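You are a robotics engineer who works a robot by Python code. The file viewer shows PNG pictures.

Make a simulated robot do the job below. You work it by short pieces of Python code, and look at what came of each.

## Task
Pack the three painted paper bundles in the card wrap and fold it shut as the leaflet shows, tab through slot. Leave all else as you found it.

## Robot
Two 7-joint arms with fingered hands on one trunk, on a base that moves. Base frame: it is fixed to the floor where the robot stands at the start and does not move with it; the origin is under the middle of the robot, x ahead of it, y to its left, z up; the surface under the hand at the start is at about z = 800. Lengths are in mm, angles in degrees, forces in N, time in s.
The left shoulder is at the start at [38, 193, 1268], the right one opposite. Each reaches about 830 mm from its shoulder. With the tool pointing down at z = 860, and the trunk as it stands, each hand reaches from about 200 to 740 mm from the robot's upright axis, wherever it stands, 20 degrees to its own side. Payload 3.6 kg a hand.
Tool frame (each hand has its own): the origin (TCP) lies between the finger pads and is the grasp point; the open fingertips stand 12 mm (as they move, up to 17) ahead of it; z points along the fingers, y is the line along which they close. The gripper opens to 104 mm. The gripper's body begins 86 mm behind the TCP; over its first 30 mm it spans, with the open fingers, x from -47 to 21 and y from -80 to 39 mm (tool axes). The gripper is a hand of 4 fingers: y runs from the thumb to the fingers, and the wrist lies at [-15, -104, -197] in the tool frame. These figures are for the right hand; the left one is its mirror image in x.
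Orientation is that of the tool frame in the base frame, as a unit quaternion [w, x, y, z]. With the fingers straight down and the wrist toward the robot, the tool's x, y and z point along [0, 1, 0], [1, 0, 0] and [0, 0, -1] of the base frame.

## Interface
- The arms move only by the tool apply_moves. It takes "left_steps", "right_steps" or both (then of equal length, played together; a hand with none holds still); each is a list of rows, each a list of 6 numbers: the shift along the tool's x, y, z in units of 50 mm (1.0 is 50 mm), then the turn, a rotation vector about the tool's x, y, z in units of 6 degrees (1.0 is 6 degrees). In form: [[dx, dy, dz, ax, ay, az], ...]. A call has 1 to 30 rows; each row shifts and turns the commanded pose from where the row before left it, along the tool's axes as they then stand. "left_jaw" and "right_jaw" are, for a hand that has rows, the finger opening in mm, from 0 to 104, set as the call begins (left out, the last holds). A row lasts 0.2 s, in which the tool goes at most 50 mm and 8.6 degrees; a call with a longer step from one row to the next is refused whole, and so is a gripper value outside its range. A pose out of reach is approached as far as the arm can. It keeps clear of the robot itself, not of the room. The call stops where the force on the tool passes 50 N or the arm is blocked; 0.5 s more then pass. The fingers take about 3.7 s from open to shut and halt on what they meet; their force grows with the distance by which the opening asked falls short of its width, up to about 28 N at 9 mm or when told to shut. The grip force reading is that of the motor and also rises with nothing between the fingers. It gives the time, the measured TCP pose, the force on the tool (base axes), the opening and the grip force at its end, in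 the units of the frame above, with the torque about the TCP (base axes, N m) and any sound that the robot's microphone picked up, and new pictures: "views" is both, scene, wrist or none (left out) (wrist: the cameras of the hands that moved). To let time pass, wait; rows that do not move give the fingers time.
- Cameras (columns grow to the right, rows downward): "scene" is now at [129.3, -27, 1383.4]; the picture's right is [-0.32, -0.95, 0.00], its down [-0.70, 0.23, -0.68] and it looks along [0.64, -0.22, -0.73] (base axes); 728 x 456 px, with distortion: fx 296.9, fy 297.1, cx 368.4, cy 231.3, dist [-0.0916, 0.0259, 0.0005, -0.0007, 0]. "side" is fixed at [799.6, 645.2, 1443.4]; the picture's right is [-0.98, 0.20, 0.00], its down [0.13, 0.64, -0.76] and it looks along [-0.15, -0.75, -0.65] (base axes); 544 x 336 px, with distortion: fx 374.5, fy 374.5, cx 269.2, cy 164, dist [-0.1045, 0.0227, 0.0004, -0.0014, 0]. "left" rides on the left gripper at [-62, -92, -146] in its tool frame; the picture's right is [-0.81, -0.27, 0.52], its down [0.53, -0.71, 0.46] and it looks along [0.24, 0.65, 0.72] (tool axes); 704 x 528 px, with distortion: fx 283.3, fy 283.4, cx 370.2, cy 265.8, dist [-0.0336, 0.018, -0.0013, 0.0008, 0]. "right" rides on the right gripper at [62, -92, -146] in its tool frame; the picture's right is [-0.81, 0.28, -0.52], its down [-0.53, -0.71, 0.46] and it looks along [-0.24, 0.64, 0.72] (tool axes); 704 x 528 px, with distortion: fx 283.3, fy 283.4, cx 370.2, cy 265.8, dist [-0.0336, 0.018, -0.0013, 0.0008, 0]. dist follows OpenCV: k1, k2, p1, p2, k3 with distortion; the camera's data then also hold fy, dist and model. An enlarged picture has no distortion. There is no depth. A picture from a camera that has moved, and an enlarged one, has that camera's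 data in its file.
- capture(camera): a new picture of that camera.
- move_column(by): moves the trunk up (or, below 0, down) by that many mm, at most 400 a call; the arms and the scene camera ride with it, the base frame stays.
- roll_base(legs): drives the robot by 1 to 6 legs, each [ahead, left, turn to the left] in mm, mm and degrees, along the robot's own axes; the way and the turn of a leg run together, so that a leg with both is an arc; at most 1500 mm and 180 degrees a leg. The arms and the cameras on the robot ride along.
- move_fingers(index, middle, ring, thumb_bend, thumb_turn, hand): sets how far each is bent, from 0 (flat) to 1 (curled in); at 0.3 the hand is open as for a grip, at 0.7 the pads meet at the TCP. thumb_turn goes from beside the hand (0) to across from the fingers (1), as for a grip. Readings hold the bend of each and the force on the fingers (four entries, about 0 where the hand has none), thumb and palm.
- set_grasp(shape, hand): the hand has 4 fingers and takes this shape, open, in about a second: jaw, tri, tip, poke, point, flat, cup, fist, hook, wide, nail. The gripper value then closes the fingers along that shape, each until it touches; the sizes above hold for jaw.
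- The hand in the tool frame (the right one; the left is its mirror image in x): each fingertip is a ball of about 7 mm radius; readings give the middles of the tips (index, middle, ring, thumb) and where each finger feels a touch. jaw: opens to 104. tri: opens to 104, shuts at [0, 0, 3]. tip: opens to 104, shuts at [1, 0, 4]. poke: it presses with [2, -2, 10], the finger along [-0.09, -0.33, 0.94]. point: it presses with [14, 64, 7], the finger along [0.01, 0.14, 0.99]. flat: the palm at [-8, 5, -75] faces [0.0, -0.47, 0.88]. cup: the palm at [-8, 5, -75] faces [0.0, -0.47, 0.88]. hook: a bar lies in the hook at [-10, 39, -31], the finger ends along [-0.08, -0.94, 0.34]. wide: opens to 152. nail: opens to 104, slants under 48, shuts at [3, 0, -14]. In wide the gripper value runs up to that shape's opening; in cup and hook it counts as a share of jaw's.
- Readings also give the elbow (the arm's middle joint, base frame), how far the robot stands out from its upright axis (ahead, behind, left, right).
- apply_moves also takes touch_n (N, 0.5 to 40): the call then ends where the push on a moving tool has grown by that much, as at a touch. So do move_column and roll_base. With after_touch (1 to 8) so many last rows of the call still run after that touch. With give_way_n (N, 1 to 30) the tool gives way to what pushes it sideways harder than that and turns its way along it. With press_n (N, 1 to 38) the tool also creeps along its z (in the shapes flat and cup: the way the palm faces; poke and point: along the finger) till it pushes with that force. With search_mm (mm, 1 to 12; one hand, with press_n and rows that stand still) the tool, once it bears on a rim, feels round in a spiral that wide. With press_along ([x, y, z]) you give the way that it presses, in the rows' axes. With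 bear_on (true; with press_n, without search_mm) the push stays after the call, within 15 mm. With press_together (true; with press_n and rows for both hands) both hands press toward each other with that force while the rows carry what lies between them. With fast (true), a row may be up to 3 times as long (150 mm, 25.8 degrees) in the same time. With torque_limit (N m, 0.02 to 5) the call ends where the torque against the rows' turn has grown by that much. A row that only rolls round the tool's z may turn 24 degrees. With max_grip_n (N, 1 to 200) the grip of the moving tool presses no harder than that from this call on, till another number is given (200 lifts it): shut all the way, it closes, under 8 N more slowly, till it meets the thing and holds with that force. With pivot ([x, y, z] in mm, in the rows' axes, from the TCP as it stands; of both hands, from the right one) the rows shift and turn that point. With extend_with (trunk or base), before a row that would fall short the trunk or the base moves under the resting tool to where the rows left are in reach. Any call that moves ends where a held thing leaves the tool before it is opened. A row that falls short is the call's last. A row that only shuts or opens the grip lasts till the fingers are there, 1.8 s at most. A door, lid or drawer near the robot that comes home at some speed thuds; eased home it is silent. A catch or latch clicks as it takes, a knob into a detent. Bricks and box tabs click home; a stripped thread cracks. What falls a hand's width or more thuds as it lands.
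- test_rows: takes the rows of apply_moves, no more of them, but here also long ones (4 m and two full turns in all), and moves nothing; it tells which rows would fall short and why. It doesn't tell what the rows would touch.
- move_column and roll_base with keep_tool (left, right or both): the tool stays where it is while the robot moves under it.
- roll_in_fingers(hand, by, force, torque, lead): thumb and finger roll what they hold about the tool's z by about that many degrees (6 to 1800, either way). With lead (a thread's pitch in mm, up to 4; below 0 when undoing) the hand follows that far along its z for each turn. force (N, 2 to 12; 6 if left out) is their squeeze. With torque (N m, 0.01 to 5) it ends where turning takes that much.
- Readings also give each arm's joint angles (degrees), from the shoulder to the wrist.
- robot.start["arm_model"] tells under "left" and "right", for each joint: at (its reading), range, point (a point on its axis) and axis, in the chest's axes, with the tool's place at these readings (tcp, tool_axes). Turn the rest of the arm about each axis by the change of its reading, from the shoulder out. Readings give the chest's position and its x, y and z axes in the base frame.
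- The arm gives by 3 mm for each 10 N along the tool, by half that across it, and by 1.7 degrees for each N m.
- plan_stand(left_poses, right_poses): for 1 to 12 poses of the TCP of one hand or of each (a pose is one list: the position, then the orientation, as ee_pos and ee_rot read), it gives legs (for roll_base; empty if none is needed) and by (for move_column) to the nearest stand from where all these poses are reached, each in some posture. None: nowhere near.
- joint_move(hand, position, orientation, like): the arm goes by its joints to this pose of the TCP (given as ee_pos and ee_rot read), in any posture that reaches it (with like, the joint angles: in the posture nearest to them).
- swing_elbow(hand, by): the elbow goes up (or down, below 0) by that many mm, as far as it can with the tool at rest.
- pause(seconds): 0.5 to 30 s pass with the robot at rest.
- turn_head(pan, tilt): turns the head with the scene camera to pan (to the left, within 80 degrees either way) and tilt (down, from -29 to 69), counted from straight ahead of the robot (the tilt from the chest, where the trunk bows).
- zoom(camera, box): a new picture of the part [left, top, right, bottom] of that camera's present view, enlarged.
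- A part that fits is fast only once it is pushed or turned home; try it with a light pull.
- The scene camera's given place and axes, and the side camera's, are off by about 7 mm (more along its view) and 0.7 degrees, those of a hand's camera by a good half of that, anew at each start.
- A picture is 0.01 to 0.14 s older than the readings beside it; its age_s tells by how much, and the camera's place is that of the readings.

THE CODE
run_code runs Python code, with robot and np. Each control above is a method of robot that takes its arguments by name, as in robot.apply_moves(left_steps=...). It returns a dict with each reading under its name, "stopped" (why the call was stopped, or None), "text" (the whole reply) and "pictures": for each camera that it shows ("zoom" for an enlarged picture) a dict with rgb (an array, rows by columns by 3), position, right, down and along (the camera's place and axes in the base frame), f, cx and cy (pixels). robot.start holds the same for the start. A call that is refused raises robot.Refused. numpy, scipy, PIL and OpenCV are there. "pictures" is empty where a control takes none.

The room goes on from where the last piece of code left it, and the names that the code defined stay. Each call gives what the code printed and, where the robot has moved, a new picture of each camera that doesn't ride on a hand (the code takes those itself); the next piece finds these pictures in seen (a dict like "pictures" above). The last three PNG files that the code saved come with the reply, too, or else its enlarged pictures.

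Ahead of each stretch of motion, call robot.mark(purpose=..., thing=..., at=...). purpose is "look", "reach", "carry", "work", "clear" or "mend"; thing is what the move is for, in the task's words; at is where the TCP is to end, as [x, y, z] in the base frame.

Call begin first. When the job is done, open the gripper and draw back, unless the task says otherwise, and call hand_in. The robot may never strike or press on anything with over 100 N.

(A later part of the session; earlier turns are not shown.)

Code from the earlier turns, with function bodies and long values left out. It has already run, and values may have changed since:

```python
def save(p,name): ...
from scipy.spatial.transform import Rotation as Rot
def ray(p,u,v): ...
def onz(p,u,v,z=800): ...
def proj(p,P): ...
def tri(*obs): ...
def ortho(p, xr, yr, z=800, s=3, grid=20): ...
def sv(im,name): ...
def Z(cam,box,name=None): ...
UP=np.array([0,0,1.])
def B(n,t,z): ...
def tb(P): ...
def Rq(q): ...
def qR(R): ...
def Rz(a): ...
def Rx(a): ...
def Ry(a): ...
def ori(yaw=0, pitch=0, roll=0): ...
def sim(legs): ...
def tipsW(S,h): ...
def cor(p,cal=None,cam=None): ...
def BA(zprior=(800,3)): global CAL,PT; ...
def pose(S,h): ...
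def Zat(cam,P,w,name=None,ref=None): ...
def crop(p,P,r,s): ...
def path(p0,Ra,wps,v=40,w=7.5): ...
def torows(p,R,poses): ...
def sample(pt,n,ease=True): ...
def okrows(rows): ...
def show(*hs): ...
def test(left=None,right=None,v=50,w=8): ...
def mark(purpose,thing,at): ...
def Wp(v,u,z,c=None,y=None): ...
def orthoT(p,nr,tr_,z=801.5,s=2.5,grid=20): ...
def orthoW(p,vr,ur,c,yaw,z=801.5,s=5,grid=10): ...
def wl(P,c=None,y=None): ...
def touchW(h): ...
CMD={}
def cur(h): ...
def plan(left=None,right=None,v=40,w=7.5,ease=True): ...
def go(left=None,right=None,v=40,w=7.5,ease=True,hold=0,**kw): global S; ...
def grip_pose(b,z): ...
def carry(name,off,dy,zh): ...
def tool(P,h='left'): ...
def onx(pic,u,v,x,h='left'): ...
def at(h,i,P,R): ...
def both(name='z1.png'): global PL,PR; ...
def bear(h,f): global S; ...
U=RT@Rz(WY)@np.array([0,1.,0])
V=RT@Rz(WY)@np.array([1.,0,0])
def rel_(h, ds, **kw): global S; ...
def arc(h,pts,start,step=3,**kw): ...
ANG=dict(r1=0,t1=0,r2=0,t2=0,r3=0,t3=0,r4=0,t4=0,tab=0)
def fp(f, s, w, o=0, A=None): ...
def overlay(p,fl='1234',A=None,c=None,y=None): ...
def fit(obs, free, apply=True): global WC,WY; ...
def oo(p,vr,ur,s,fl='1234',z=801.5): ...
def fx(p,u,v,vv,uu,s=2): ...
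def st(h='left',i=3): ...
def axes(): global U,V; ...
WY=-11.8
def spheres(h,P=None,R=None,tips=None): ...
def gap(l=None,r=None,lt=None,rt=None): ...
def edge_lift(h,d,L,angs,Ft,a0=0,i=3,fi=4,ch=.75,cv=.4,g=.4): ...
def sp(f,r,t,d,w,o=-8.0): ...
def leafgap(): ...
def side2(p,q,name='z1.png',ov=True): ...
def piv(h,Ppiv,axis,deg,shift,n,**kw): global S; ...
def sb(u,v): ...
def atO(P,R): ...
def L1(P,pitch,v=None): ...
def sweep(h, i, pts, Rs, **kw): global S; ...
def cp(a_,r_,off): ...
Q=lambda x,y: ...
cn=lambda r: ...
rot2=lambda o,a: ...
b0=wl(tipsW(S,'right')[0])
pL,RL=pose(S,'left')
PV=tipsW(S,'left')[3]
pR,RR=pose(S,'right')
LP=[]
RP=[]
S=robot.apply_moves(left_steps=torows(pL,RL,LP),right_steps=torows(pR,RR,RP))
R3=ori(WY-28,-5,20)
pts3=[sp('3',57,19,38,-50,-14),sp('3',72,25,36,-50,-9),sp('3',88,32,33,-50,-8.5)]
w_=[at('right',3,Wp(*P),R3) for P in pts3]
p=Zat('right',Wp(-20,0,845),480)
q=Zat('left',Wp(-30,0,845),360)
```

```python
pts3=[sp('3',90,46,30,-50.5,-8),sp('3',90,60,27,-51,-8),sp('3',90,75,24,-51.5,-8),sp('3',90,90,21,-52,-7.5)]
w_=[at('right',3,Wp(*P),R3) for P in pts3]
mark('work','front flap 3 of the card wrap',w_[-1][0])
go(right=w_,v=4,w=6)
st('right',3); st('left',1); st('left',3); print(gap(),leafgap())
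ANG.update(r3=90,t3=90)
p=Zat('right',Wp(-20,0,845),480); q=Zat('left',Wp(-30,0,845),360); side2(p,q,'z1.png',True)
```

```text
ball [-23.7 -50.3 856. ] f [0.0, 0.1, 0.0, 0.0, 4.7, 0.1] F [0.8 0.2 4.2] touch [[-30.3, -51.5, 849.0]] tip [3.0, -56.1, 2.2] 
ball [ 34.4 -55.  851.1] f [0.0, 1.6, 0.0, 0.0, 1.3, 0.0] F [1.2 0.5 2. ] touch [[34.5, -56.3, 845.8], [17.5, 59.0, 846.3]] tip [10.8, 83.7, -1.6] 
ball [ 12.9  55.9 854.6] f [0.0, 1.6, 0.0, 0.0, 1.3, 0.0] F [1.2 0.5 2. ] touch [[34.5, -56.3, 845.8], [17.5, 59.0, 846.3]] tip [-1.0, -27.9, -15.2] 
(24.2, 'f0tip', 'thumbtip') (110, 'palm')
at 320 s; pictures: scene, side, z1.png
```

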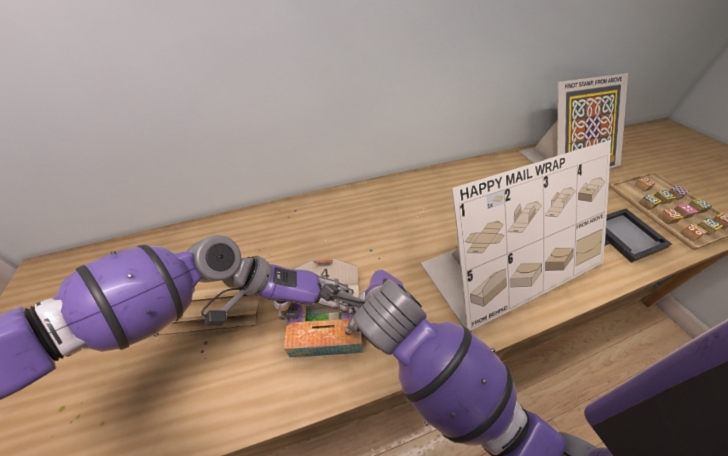

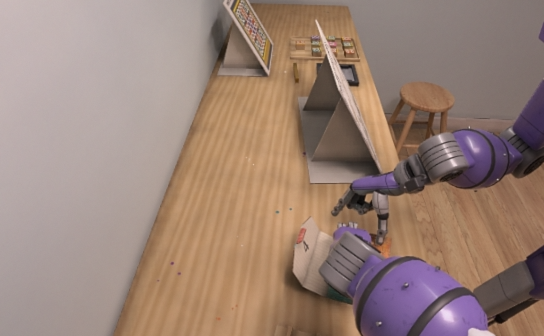

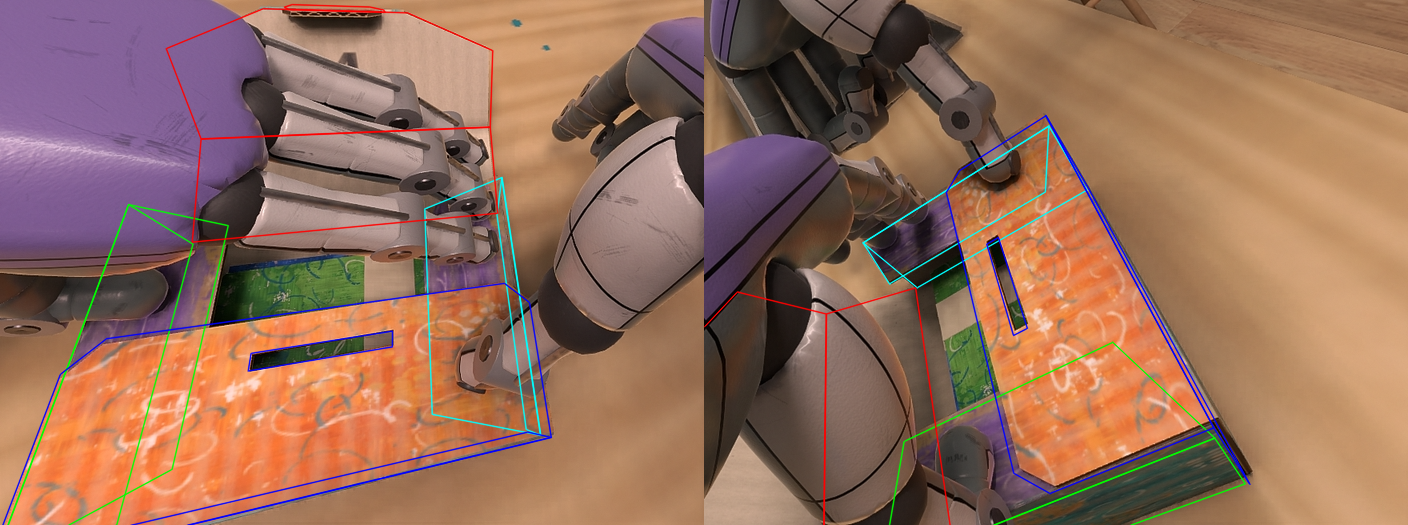

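```python
LT=[(0,57.7,2.2),(8.7,-4,-40.1),(23.9,-6.8,-52.3),(0.3,-60.5,1.0)]
atL=lambda P,R:(Wp(*P)-R@np.array(LT[0]),R)
w4=8
pts4=[sp('4',18,46,46,w4,-13),sp('4',42,66,42,w4),sp('4',64,80,38,w4),sp('4',81,91,35,w4)]
print(np.round(pts4,1)); print(S['left_joint angles'],[ (j['range']) for j in robot.start['arm_model']['left']['joints']] if 'joints' in robot.start['arm_model']['left'] else robot.start['arm_model']['left'].keys())
for yw,pi,rl in [(-85,8,0),(-75,8,0),(-75,8,-10),(-65,8,0),(-65,8,-12),(-55,8,-10),(-45,5,0)]:
    R_=ori(WY+yw,pi,rl); w_=[atL((70,w4,905),R_),atL((138,w4,900),R_)]+[atL(P,R_) for P in pts4]
    print(yw,pi,rl,[gap(l=x,lt=LT) for x in w_[2:]],wl(w_[-1][0]+R_@np.array(LT[3])))
    test(left=w_)
```

```text
[[128.4   8.  851.6]
 [ 81.    8.  876.2]
 [ 45.3   8.  873.9]
 [ 23.9   8.  862.2]]
[77.2, 30.7, -90.5, 83.3, 105.4, -46.3, -65.0] dict_keys(['at', 'range', 'point', 'axis', 'slides', 'tcp', 'tool_axes'])
-85 8 0 [(112.4, 'f0tip', 'f0tip'), (102.4, 'f0tip', 'f0'), (78.0, 'f0tip', 'thumbtip'), (61.4, 'f0tip', 'thumbtip')] [ 13.9 124.8 847. ]
every row is in reach
left fingertips at the last pose, as now bent (base frame): [[550.0, 251.0, 874.0], [566.0, 238.0, 869.0], [584.0, 230.0, 877.0], [604.0, 344.0, 866.0]]
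-75 8 0 [(112.4, 'f0tip', 'f0tip'), (102.4, 'f0tip', 'f0'), (78.0, 'f0tip', 'thumbtip'), (61.4, 'f0tip', 'thumbtip')] [ -6.2 121.3 847. ]
every row is in reach
left fingertips at the last pose, as now bent (base frame): [[553.0, 248.0, 874.0], [571.0, 238.0, 869.0], [589.0, 234.0, 877.0], [590.0, 349.0, 866.0]]
-75 8 -10 [(112.4, 'f0tip', 'f0tip'), (102.4, 'f0tip', 'f0'), (78.0, 'f0tip', 'thumbtip'), (61.4, 'f0tip', 'thumbtip')] [ -6.  121.3 846.9]
every row is in reach
left fingertips at the last pose, as now bent (base frame): [[555.0, 248.0, 876.0], [571.0, 237.0, 867.0], [591.0, 233.0, 871.0], [593.0, 349.0, 866.0]]
-65 8 0 [(112.4, 'f0tip', 'f0tip'), (102.4, 'f0tip', 'f0'), (78.0, 'f0tip', 'thumbtip'), (61.4, 'f0tip', 'thumbtip')] [-25.4 114.4 847. ]
every row is in reach
left fingertips at the last pose, as now bent (base frame): [[556.0, 246.0, 874.0], [575.0, 239.0, 869.0], [595.0, 238.0, 877.0], [575.0, 352.0, 866.0]]
-65 8 -12 [(112.4, 'f0tip', 'f0tip'), (102.4, 'f0tip', 'f0'), (78.0, 'f0tip', 'thumbtip'), (61.4, 'f0tip', 'thumbtip')] [-25.2 114.5 846.9]
every row is in reach
left fingertips at the last pose, as now bent (base frame): [[559.0, 246.0, 876.0], [576.0, 239.0, 866.0], [596.0, 237.0, 870.0], [579.0, 352.0, 865.0]]
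-55 8 -10 [(112.4, 'f0tip', 'f0tip'), (102.4, 'f0tip', 'f0'), (78.0, 'f0tip', 'thumbtip'), (61.4, 'f0tip', 'thumbtip')] [-42.9 104.3 846.9]
every row is in reach
left fingertips at the last pose, as now bent (base frame): [[562.0, 244.0, 876.0], [581.0, 241.0, 867.0], [601.0, 243.0, 871.0], [563.0, 352.0, 866.0]]
-45 5 0 [(80.8, 'camera', 'camera'), (82.3, 'camera', 'camera'), (70.3, 'palm', 'camera'), (61.3, 'f0tip', 'thumbtip')] [-59.3  91.5 853.1]
every row is in reach
left fingertips at the last pose, as now bent (base frame): [[564.0, 243.0, 873.0], [584.0, 243.0, 868.0], [602.0, 248.0, 875.0], [545.0, 349.0, 870.0]]
at 323 s; pictures: scene, side
```

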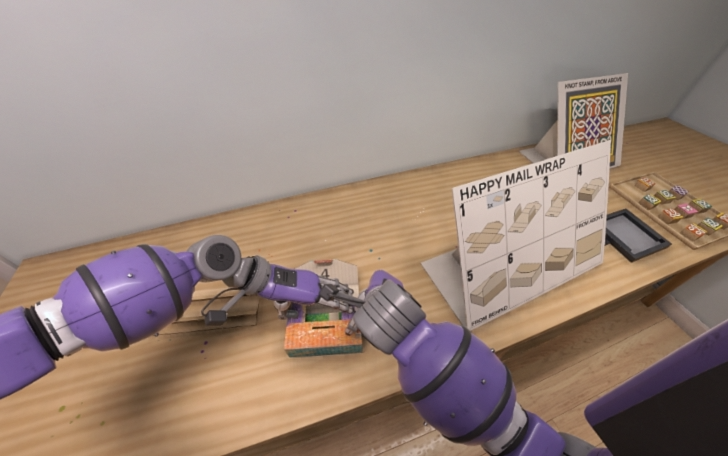

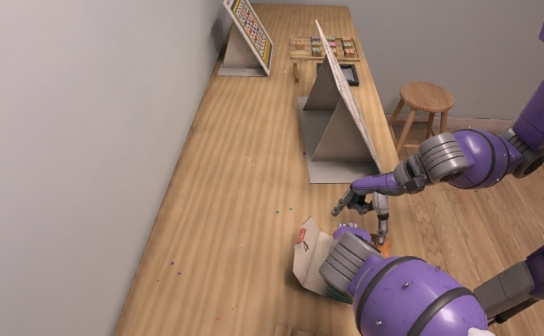

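```python
pL,RL=pose(S,'left'); pR,RR=pose(S,'right')
LP=[(pL+UP*z+V*dv,RL) for z,dv in [(1,0),(8,2),(22,8),(36,20)]]; RP=[(pR-UP*z,RR) for z in (.7,1.3,1.3,1.3)]
mark('clear','side flaps 1 and 2 of the card wrap',LP[-1][0])
S=robot.apply_moves(left_steps=torows(pL,RL,LP),right_steps=torows(pR,RR,RP)); CMD.clear()
st('right',3); st('left',1); st('left',3)
p=Zat('right',Wp(-10,0,845),480); q=Zat('left',Wp(-20,0,845),360); side2(p,q,'z1.png',True)
```

```text
ball [-24.9 -51.8 857.9] f [0.0, 0.1, 0.0, 0.0, 2.9, 0.0] F [-0.2  2.   3.3] touch [[-30.1, -50.4, 849.2]] tip [-1.1, -56.1, 0.6] stopped in row 4 (left hand): the held thing left the tool; the commanded pose is now the measured one
ball [ 46.1 -56.7 873.7] f [0.1, 0.0, 0.0, 0.1, 0.0, 0.0] F [0.7 0.2 0.7] touch [] tip [11.5, 85.1, -2.4] stopped in row 4 (left hand): the held thing left the tool; the commanded pose is now the measured one
ball [ 23.7  55.5 876.5] f [0.1, 0.0, 0.0, 0.1, 0.0, 0.0] F [0.7 0.2 0.7] touch [] tip [-1.0, -27.9, -15.2] stopped in row 4 (left hand): the held thing left the tool; the commanded pose is now the measured one
at 325 s; pictures: scene, side, z1.png
```

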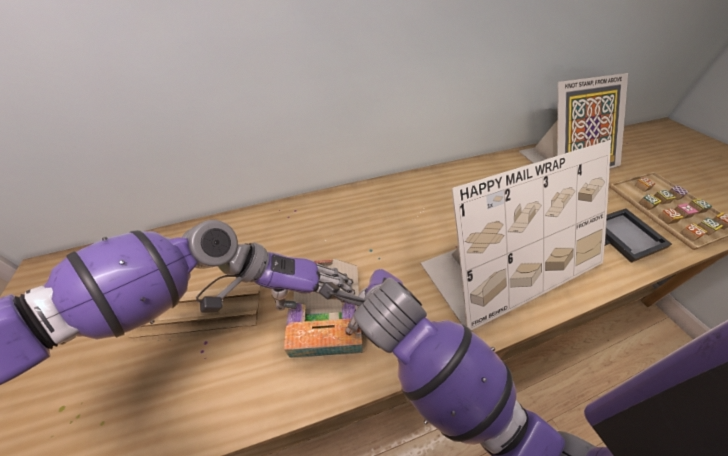

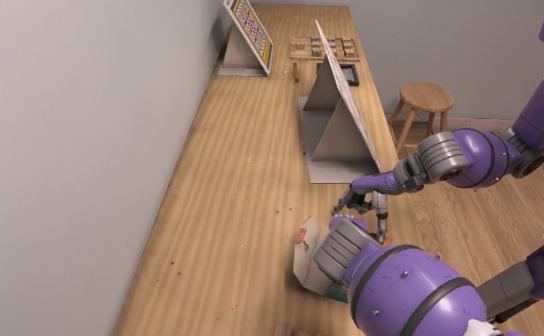

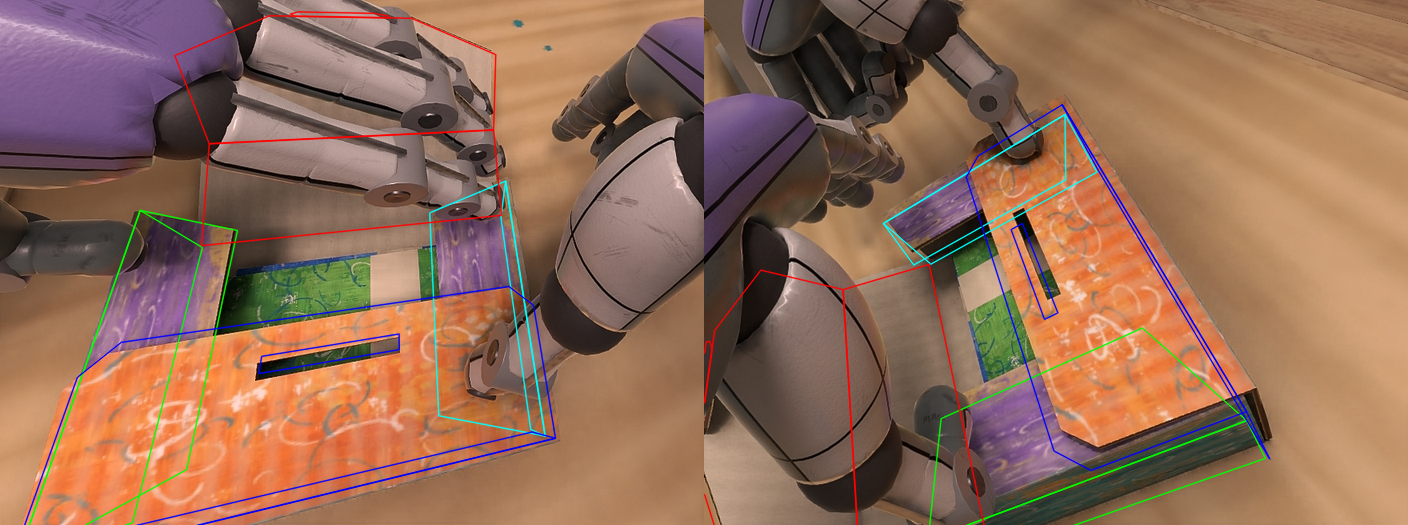

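```python
R4=ori(WY-60,5,-5); w4=5
pR,RR=pose(S,'right')
wl_=[atL((70,w4-15,908),ori(WY-75,5,-2)),atL((128,w4,903),R4),atL((143,w4,885),R4),atL((137,w4,855),R4)]
mark('reach','back flap 4 of the card wrap',wl_[-1][0])
go(left=wl_,right=[(pR-UP*3.2+V*1.5,RR)],v=16,w=5,left_jaw=104)
st('right',3); st('left',0); print(S['left_fingertips'],S['left_shape'])
p=Zat('right',Wp(20,0,845),520); q=Zat('left',Wp(50,0,845),560); side2(p,q,'z1.png',True)
```

```text
ball [-23.7 -51.1 855.5] f [0.0, 0.1, 0.0, 0.0, 5.6, 0.1] F [-0.5 -1.5  5.8] touch [[-29.8, -51.3, 848.7]] tip [0.7, -56.5, 1.9] 
ball [136.5   3.7 856.2] f [0.6, 0.0, 0.0, 0.1, 0.1, 0.0] F [ 0.3 -0.5  0.9] touch [[123.1, 12.9, 875.5]] tip [-0.3, 59.5, 2.4] 
[[-0.3, 59.5, 2.4], [9.1, -4.5, -47.0], [24.9, -6.7, -54.8], [-0.1, -60.3, 0.4]] nail
at 328 s; pictures: scene, side, z1.png
```

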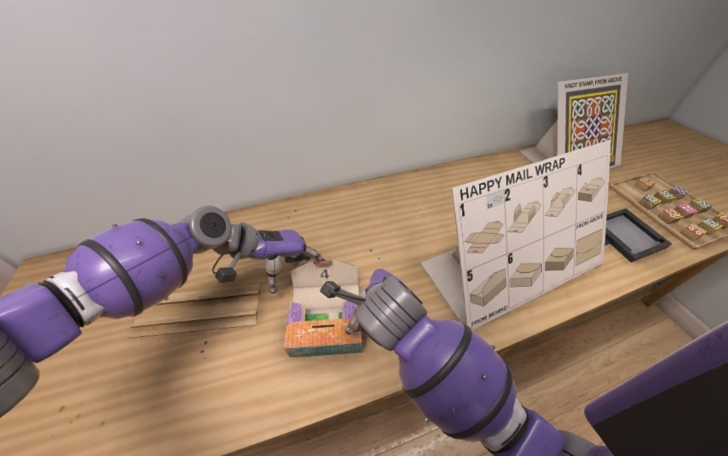

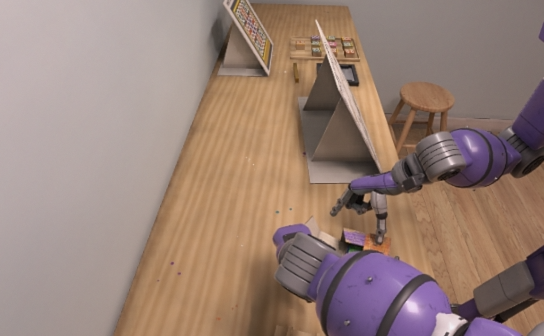

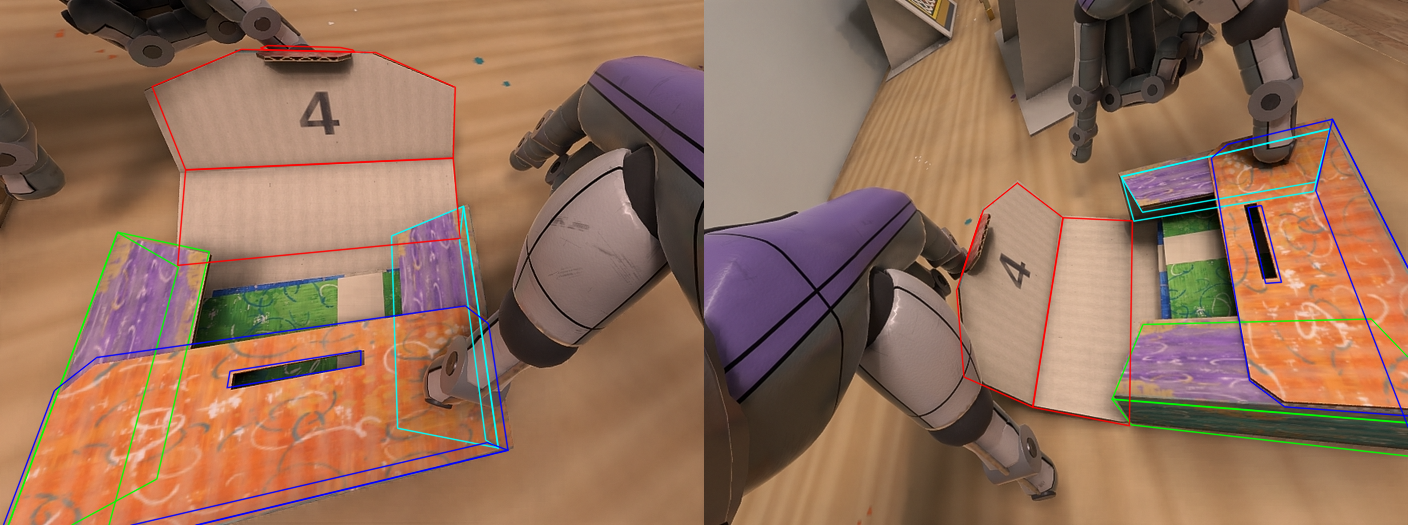

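```python
pts4=[(104,w4,870),sp('4',42,66,42,w4),sp('4',54,74,40,w4),sp('4',66,80,38,w4)]
w_=[atL(P,R4) for P in pts4]
mark('work','back flap 4 of the card wrap',w_[-1][0])
go(left=w_,v=7)
st('right',3); st('left',0)
ANG.update(r4=66,t4=80)
p=Zat('right',Wp(10,0,855),460); q=Zat('left',Wp(20,0,850),420); side2(p,q,'z1.png',True); side2(p,q,'z2.png',False)
```

```text
ball [-23.4 -50.9 854.6] f [0.1, 0.0, 0.1, 0.0, 6.2, 0.0] F [ 1.4 -0.6  6.1] touch [[-31.3, -49.6, 848.1]] tip [0.7, -56.5, 1.9] 
ball [ 36.8  10.4 870.3] f [1.6, 0.0, 0.0, 0.1, 0.0, 0.0] F [ 1.2 -1.8  1. ] touch [[34.3, 10.8, 864.3]] tip [-1.0, 50.1, 4.4]
at 333 s; pictures: scene, side, z1.png, z2.png
```

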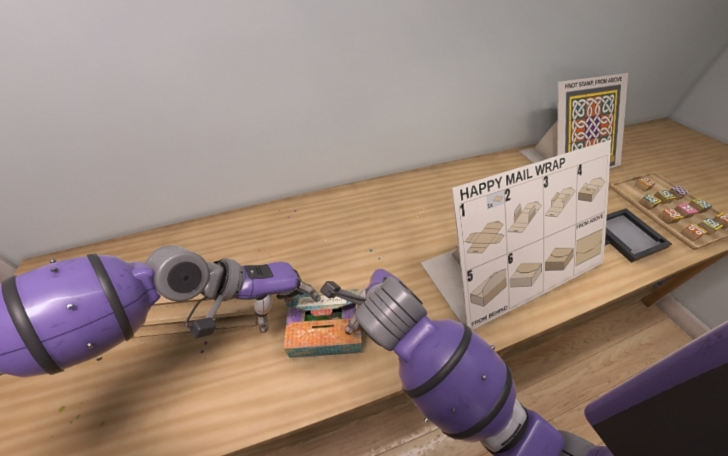

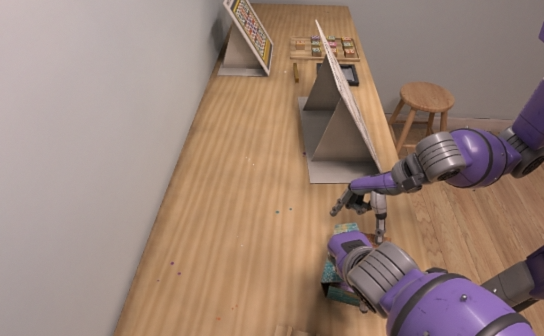

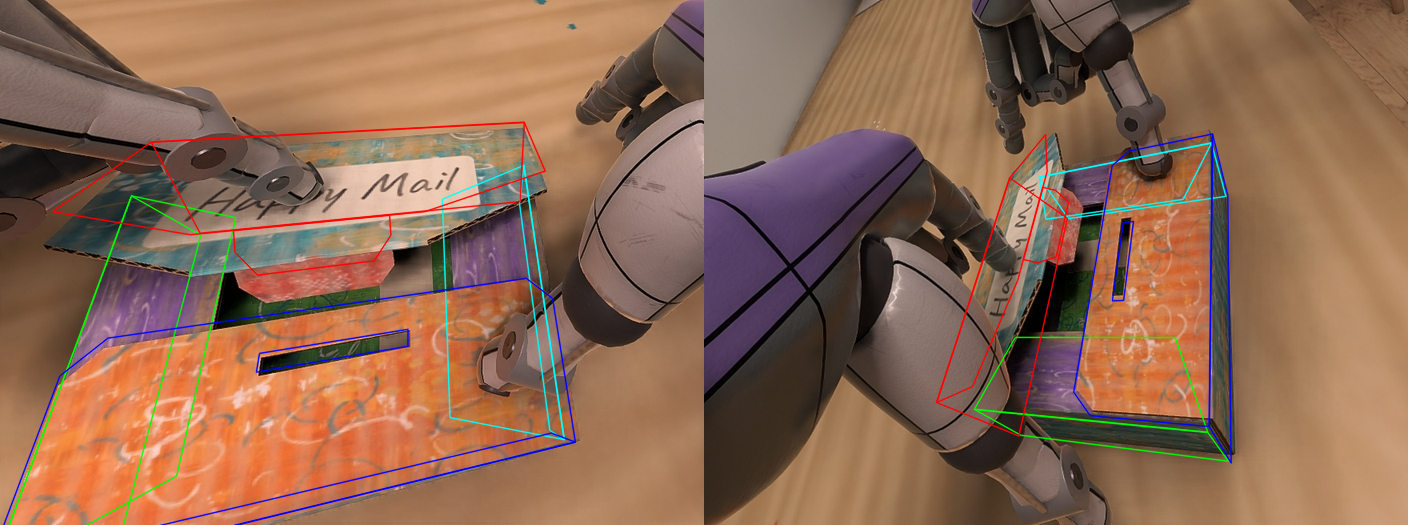

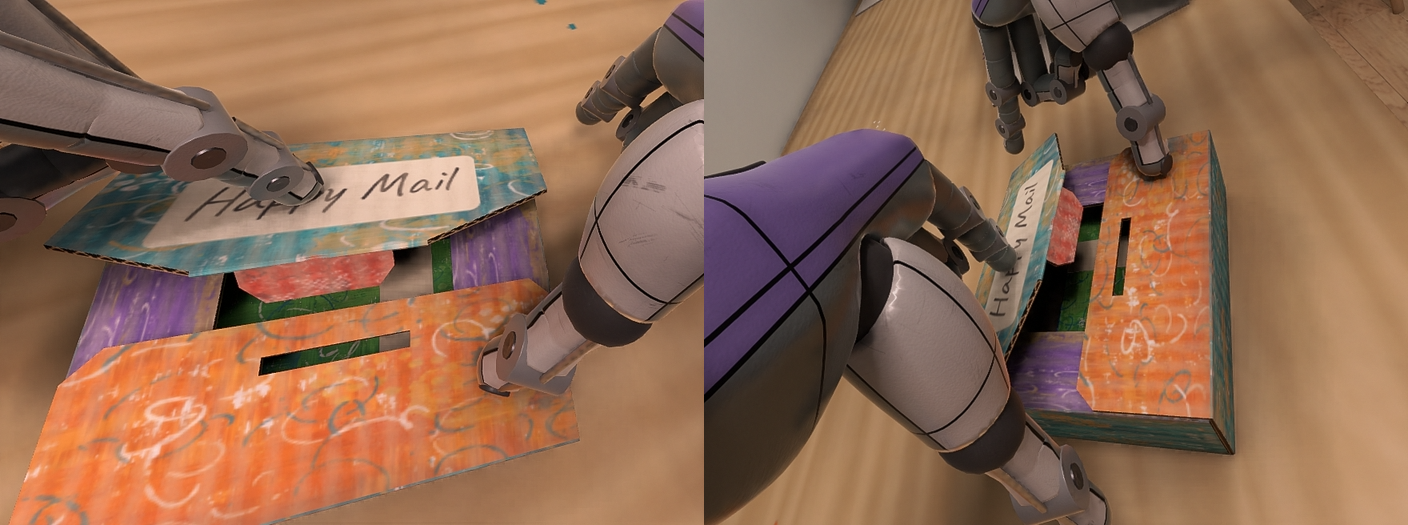

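```python
k=1;W0=704
Q=lambda x,y:(q,(x-W0)/k,y/k)
o=-.75
fit([(p,260,358,'3',86.5,21.5,o),(p,259,375,'3',81.5,21.5,o),(p,410,331,'3',86.5,-21.5,o),(p,410,346,'3',81.5,-21.5,o),(p,579,440,'3',46.6,-71),(p,105,347,'3',97.3,62.5,o),(p,58,386,'3',89,71,o),
 (p,525,128,'4',49.3,-71),(p,547,191,'4',94.7,-71),(p,429,241,'4',112.8,-30),(p,189,274,'4',112.8,30),(p,45,246,'4',94.7,71),(p,263,302,'4',125.8,15,o),(p,381,284,'4',125.8,-15,o),
 (*Q(1081,208),'4',125.8,-15),(*Q(1072,262),'4',125.8,15),(*Q(1057,134),'4',94.7,-71),(*Q(1066,171),'4',112.8,-30),(*Q(1210,131),'3',46.6,-71),(*Q(1215,418),'3',46.6,71),(*Q(1231,452),'3',0,71),
 (*Q(1121,218),'3',86.5,-21.5,o),(*Q(1130,218),'3',81.5,-21.5,o),(*Q(1114,295),'3',86.5,21.5,o),(*Q(1125,295),'3',81.5,21.5,o)],['r3','t3','r4','t4','tab','pose']); axes()
def rep():
    print('tab tip',fp('4',125.8,0).round(1),'tab crease',fp('4',112.8,0).round(1),'slot',fp('3',81.5,0,-.75).round(1),fp('3',86.5,0,-.75).round(1),'edge3',fp('3',97.3,0,-.75).round(1))
    b=wl(tipsW(S,'left')[0]); c=fp('4',49.3,0); a=np.radians(ANG['r4']+ANG['t4']); dd=np.array([np.cos(a),0,np.sin(a)]); nn=np.array([-np.sin(a),0,np.cos(a)])
    print('ball',b.round(1),'d',round((b-c)@dd,1),'o',round((b-c)@nn,1)); return (b-c)@dd,(b-c)@nn
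d0,o0=rep()
```

```text
{'r3': 87.3, 't3': 91.4, 'r4': 74.9, 't4': 76.8, 'tab': 88.1} [454.1 402.1] -14.43 res mm [0.5 0.3 0.8 0.4 1.1 0.7 0.6 0.5 1.  0.1 0.1 0.7 1.1 0.4 1.  0.8 0.7 0.3 0.2 0.9 2.  0.9 1.6 0.4 0.2]
tab tip [  0.1   0.  867.3] tab crease [  6.7   0.  878.5] slot [-17.    0.  848.8] [-12.    0.  848.9] edge3 [ -1.2   0.  849.2]
ball [ 35.7  10.6 870.3] d 34.0 o -6.5
at 333 s; pictures: none, as the robot has not moved
```

```python
C0=Wp(0,0,862)
p=Zat('right',C0,170); q=Zat('left',C0,130); s=Zat('scene',C0,122)
side2(p,q,'z1.png',True); side2(p,q,'z2.png',False); sv(overlay(s),'z3.png'); print(wl(p['position']),wl(q['position']),wl(s['position']))
```

```text
[ -35.1  -37.6 1008.5] [ -78.3  121.8 1013.8] [-261.2  -65.4 1383.7]
at 335 s; pictures: z1.png, z2.png, z3.png
```

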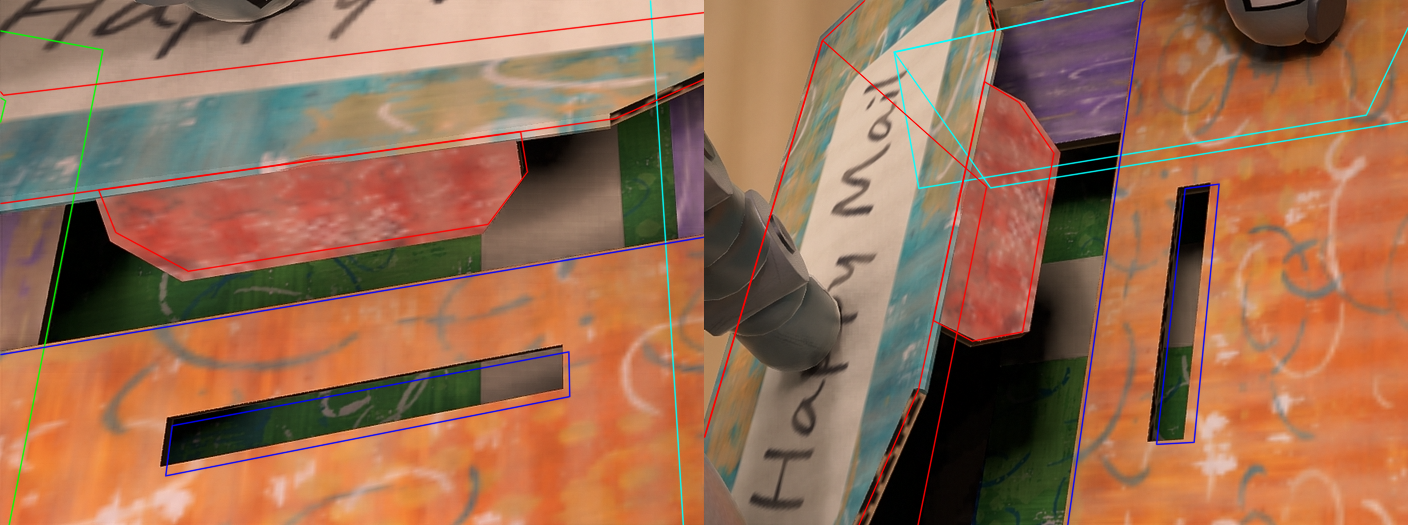

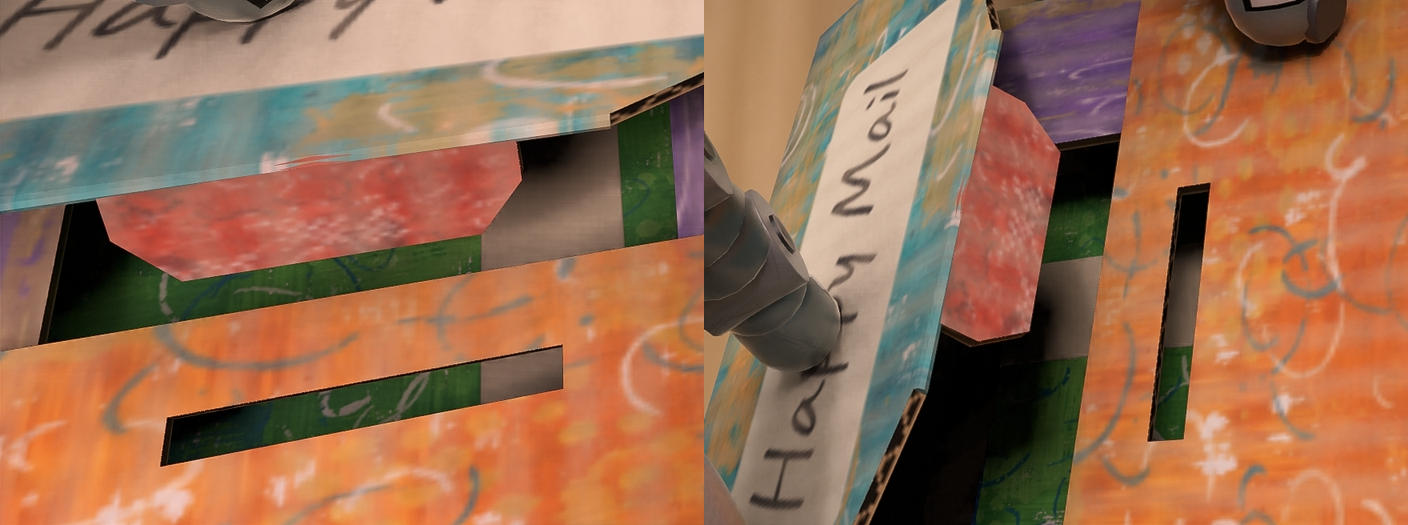

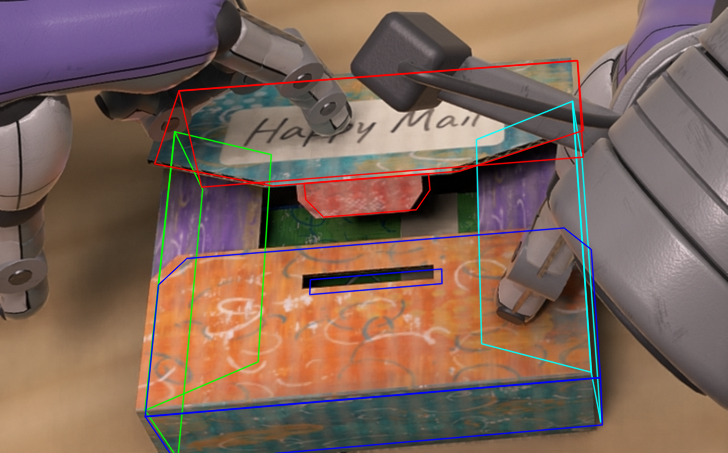

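```python
def T2(a,b):
    r=tri((p,*a),(q,b[0]-704,b[1])); return r
for nm,a,b in [('tipL',(183,280),(1029,331)),('tipR',(481,234),(1060,152)),('shL',(110,240),(972,342)),('shR',(519,180),(1024,102)),('edgeR',(610,127),(1002,31)),
 ('farL',(167,417),(1148,441)),('nearL',(161,466),(1184,439)),('farR',(562,345),(1178,186)),('nearR',(563,388),(1211,183))]:
    r=T2(a,b); print(nm, wl(r[0]) if isinstance(r,tuple) else wl(r), r[1] if isinstance(r,tuple) else '')
```

```text
tipL [ -0.9  15.2 867.5] [0.07996211670493003, 0.0799621167047218]
tipR [ -1.1 -14.4 867.8] [0.07636244326504306, 0.07636244326494425]
shL [  3.2  20.4 873.5] [0.28690989078437457, 0.2869098907843714]
shR [  2.6 -19.3 873.8] [0.09770798256245374, 0.09770798256259322]
edgeR [  5.7 -29.4 878.3] [0.10156211839830301, 0.10156211839844748]
farL [-11.2  21.7 849.3] [0.0441202424722193, 0.044120242472408734]
nearL [-16.1  21.6 849.2] [0.0020361100566494103, 0.0020361100567764293]
farR [-11.4 -20.9 849.5] [0.05727245199403876, 0.05727245199418469]
nearR [-16.1 -20.9 849.1] [0.07407909074939807, 0.07407909074926884]
at 335 s; pictures: none, as the robot has not moved
```

```python
ANG['tab']=86.5
b0=sp('4',ANG['r4'],ANG['t4'],d0,10,o0)
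pts=[sp('4',81,78,d0-.9,10,o0),sp('4',86.5,80,d0-1.7,10,o0)]
print(b0,pts,fp('4',125.8,0,0,dict(ANG,r4=86.5,t4=80)))
mark('work','tab of the card wrap (into the slot)',pose(S,'left')[0]+Wp(*pts[-1])-Wp(*b0))
arc('left',pts,b0,step=3)
st('right',3); st('left',0)
ANG.update(r4=86.5,t4=80)
C0=Wp(-5,0,856)
p=Zat('right',C0,170); q=Zat('left',C0,130); side2(p,q,'z1.png',True); side2(p,q,'z2.png',False)
```

```text
[ 35.7  10.  870.3] [array([ 28.8,  10. , 867.4]), array([ 22.8,  10. , 863.9])] [-12.8   0.  852.3]
ball [-25.8 -49.8 854.9] f [0.1, 0.1, 0.0, 0.0, 5.9, 0.0] F [0.5 0.5 6.3] touch [[-33.3, -48.1, 846.9]] tip [0.3, -56.4, 1.4] 
ball [ 23.1  12.2 865.9] f [1.2, 0.0, 0.0, 0.1, 0.0, 0.0] F [-0.4  1.1  1.9] touch [[22.0, 11.4, 860.2]] tip [-0.2, 50.6, 3.6]
at 338 s; pictures: scene, side, z1.png, z2.png
```

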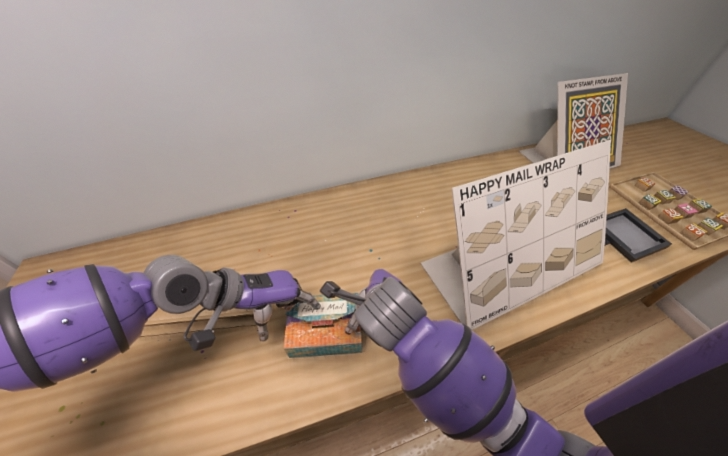

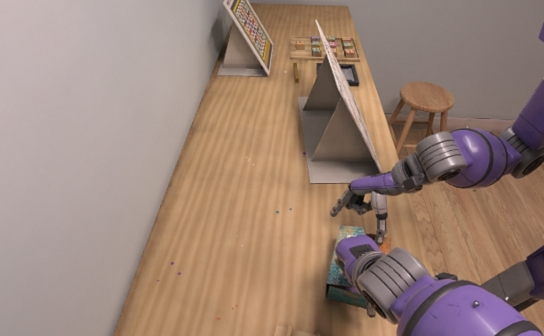

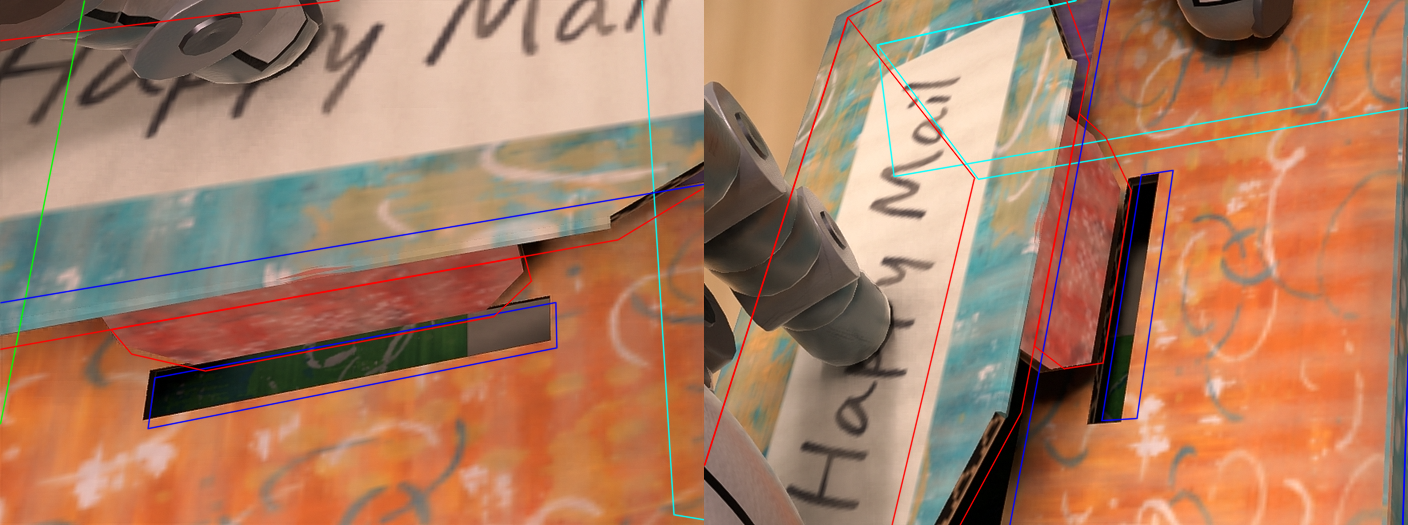

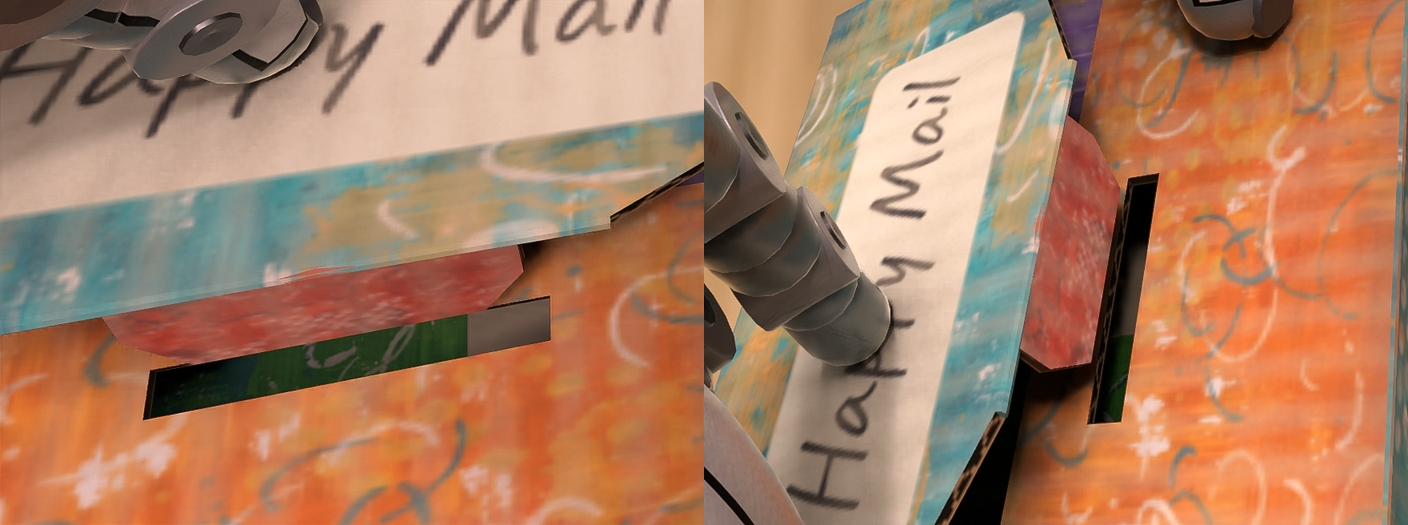

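```python
for nm,a,b in [('tipL',(194,364),(1091,364)),('tipR',(488,308),(1119,186)),('edgeR',(610,229),(1076,61)),
 ('farL',(149,370),(1088,424)),('nearL',(143,419),(1122,421)),('farR',(550,296),(1128,178)),('nearR',(551,339),(1159,173))]:
    r=T2(a,b); print(nm, wl(r[0]), np.round(r[1],2))
```

```text
tipL [-11.9  15.9 853.5] [0.2 0.2]
tipR [-11.9 -14.6 854.1] [0.2 0.2]
edgeR [ -7.8 -29.3 866.2] [0.2 0.2]
farL [-10.7  22.2 848.6] [0.4 0.4]
nearL [-15.6  22.1 848.6] [0.4 0.4]
farR [-10.7 -20.8 848.7] [0.5 0.5]
nearR [-15.6 -20.8 848.7] [0.5 0.5]
at 338 s; pictures: none, as the robot has not moved
```

```python
b0=wl(tipsW(S,'left')[0])
arc('left',[b0+[-2.6,0,-1.4],b0+[-3.6,0,-4.8]],b0,step=1.6)
st('right',3); st('left',0); print([l for l in S['text'].split('\n') if 'sound' in l or 'click' in l])
p=Zat('right',C0,170); q=Zat('left',C0,130); side2(p,q,'z2.png',False)
```

```text
ball [-25.7 -49.7 854.8] f [0.0, 0.0, 0.0, 0.1, 6.4, 0.0] F [-0.4 -0.1  6.1] touch [[-33.9, -47.9, 847.6]] tip [0.3, -56.4, 1.4] 
ball [ 18.6  10.2 860.4] f [1.5, 0.0, 0.0, 0.0, 0.0, 0.0] F [ 0.4 -0.9  1.4] touch [[18.4, 10.1, 853.7]] tip [-1.3, 49.4, 3.7] 
[]
at 342 s; pictures: scene, side, z2.png
```

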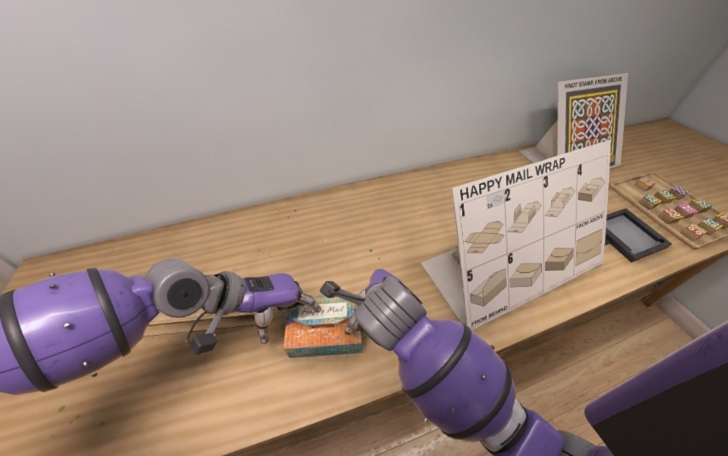

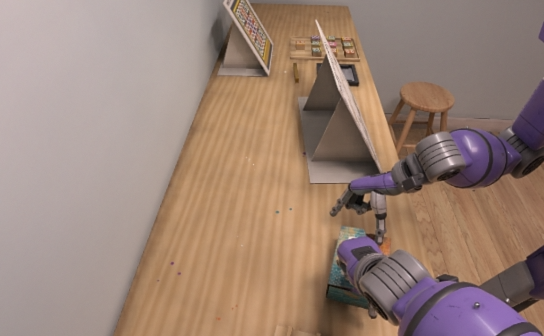

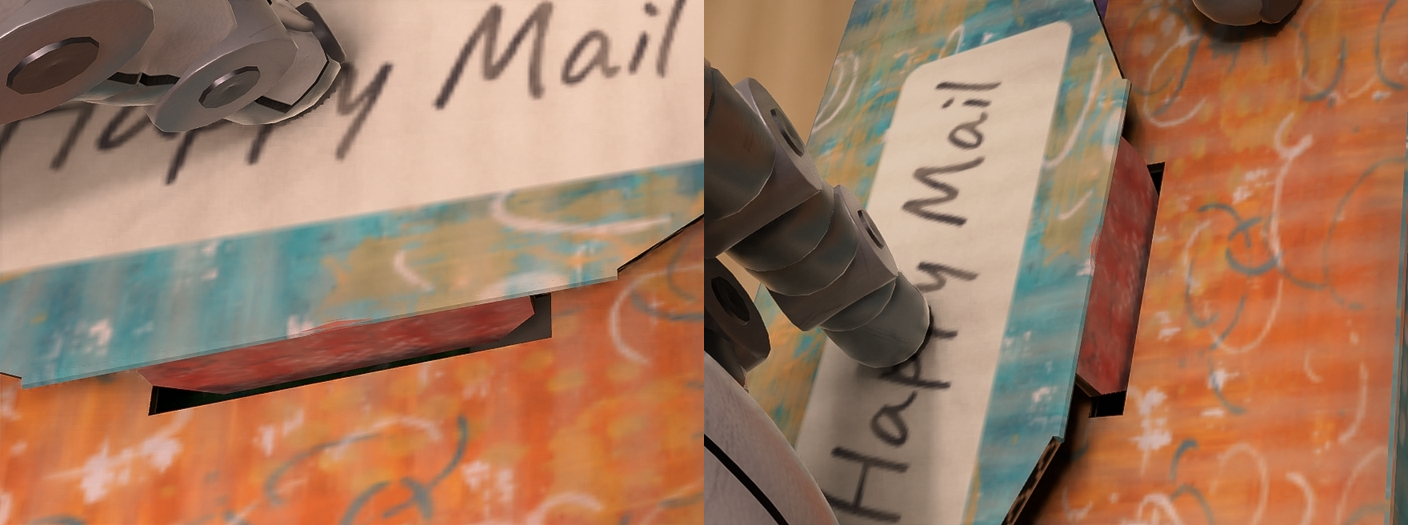

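```python
b0=wl(tipsW(S,'left')[0])
mark('work','tab of the card wrap (press it home)',pose(S,'left')[0]-UP*6)
arc('left',[b0+[-.5,0,-3],b0+[-.8,0,-6]],b0,step=1.5)
st('right',3); st('left',0); print([l for l in S['text'].split('\n') if not l.startswith(('left','right'))])
p=Zat('right',C0,170); q=Zat('left',C0,130); side2(p,q,'z2.png',False)
```

```text
ball [-27.1 -49.  855.7] f [0.0, 0.0, 0.0, 0.0, 6.1, 0.1] F [ 0.8 -1.   5.7] touch [[-33.4, -49.4, 847.5]] tip [0.5, -58.4, 0.7] 
ball [ 17.3  10.8 856.4] f [5.0, 0.0, 0.1, 0.1, 0.1, 0.0] F [ 0.5 -0.2  5.1] touch [[18.6, 7.6, 850.7]] tip [-0.8, 49.1, 4.6] 
['time_s: 343.5', 'trunk travel left (down, up): [-492.0, 44.0]', 'robot x, y, heading: [166.1, 400.2, -15.6]', 'stands out: [463.0, 260.0, 450.0, 311.0]', 'chest position: [185.9, 393.8, 1273.8]', 'chest axes: [[0.9215, -0.2587, -0.2896], [0.2703, 0.9628, 0.0], [0.2788, -0.0783, 0.9571]]', 'head pan, tilt: [-18.4, 47.2]', 'heard: click']
at 344 s; pictures: scene, side, z2.png
```

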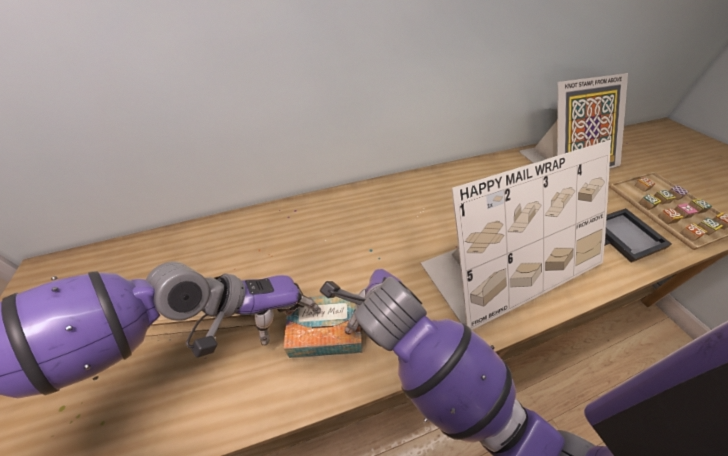

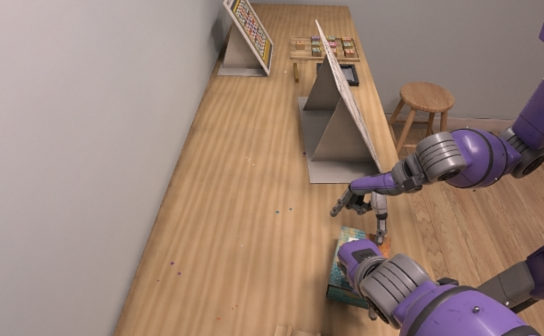

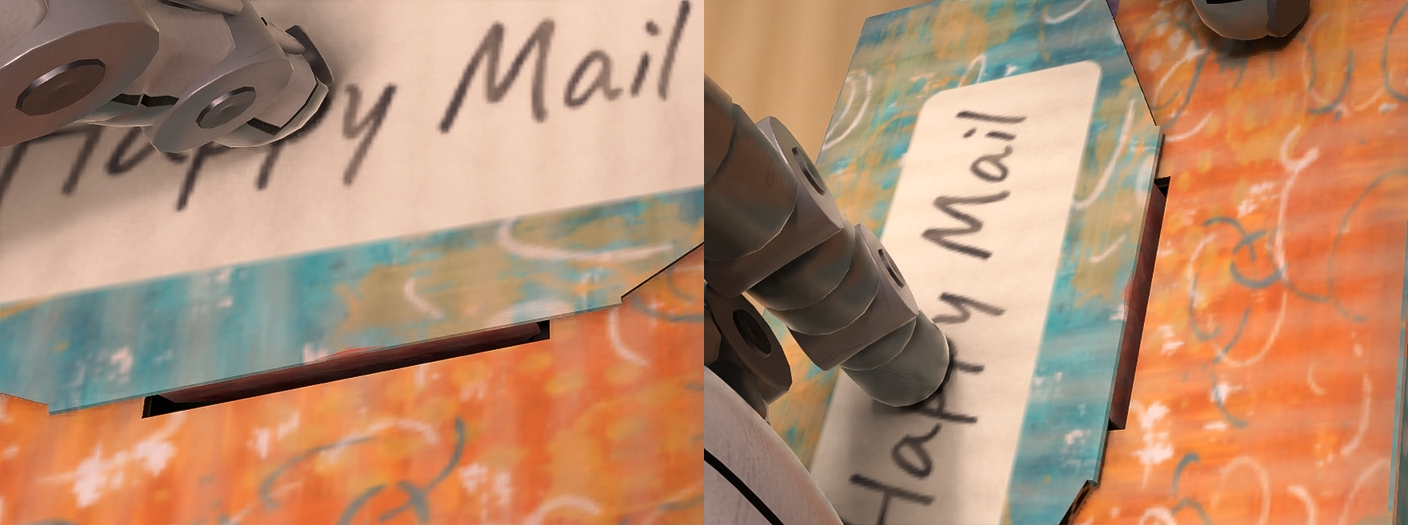

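```python
mark('clear','card wrap',pose(S,'left')[0]+UP*14)
rel_('left',[UP*1.5,UP*2.5,UP*4,UP*6])
st('right',3); st('left',0); print([l for l in S['text'].split('\n') if 'heard' in l])
p=Zat('right',C0,300); q=Zat('left',Wp(0,20,840),280); side2(p,q,'z2.png',False)
```

```text
ball [-26.6 -49.1 855.2] f [0.0, 0.0, 0.0, 0.0, 6.3, 0.0] F [ 0.  -0.1  5.9] touch [[-33.5, -48.4, 847.8]] tip [0.4, -57.4, 1.1] 
ball [ 21.8   5.5 869.7] f [0.0, 0.1, 0.1, 0.1, 0.0, 0.1] F [ 1.  -0.1  0.2] touch [] tip [-0.2, 56.8, 2.8] 
[]
at 346 s; pictures: scene, side, z2.png
```

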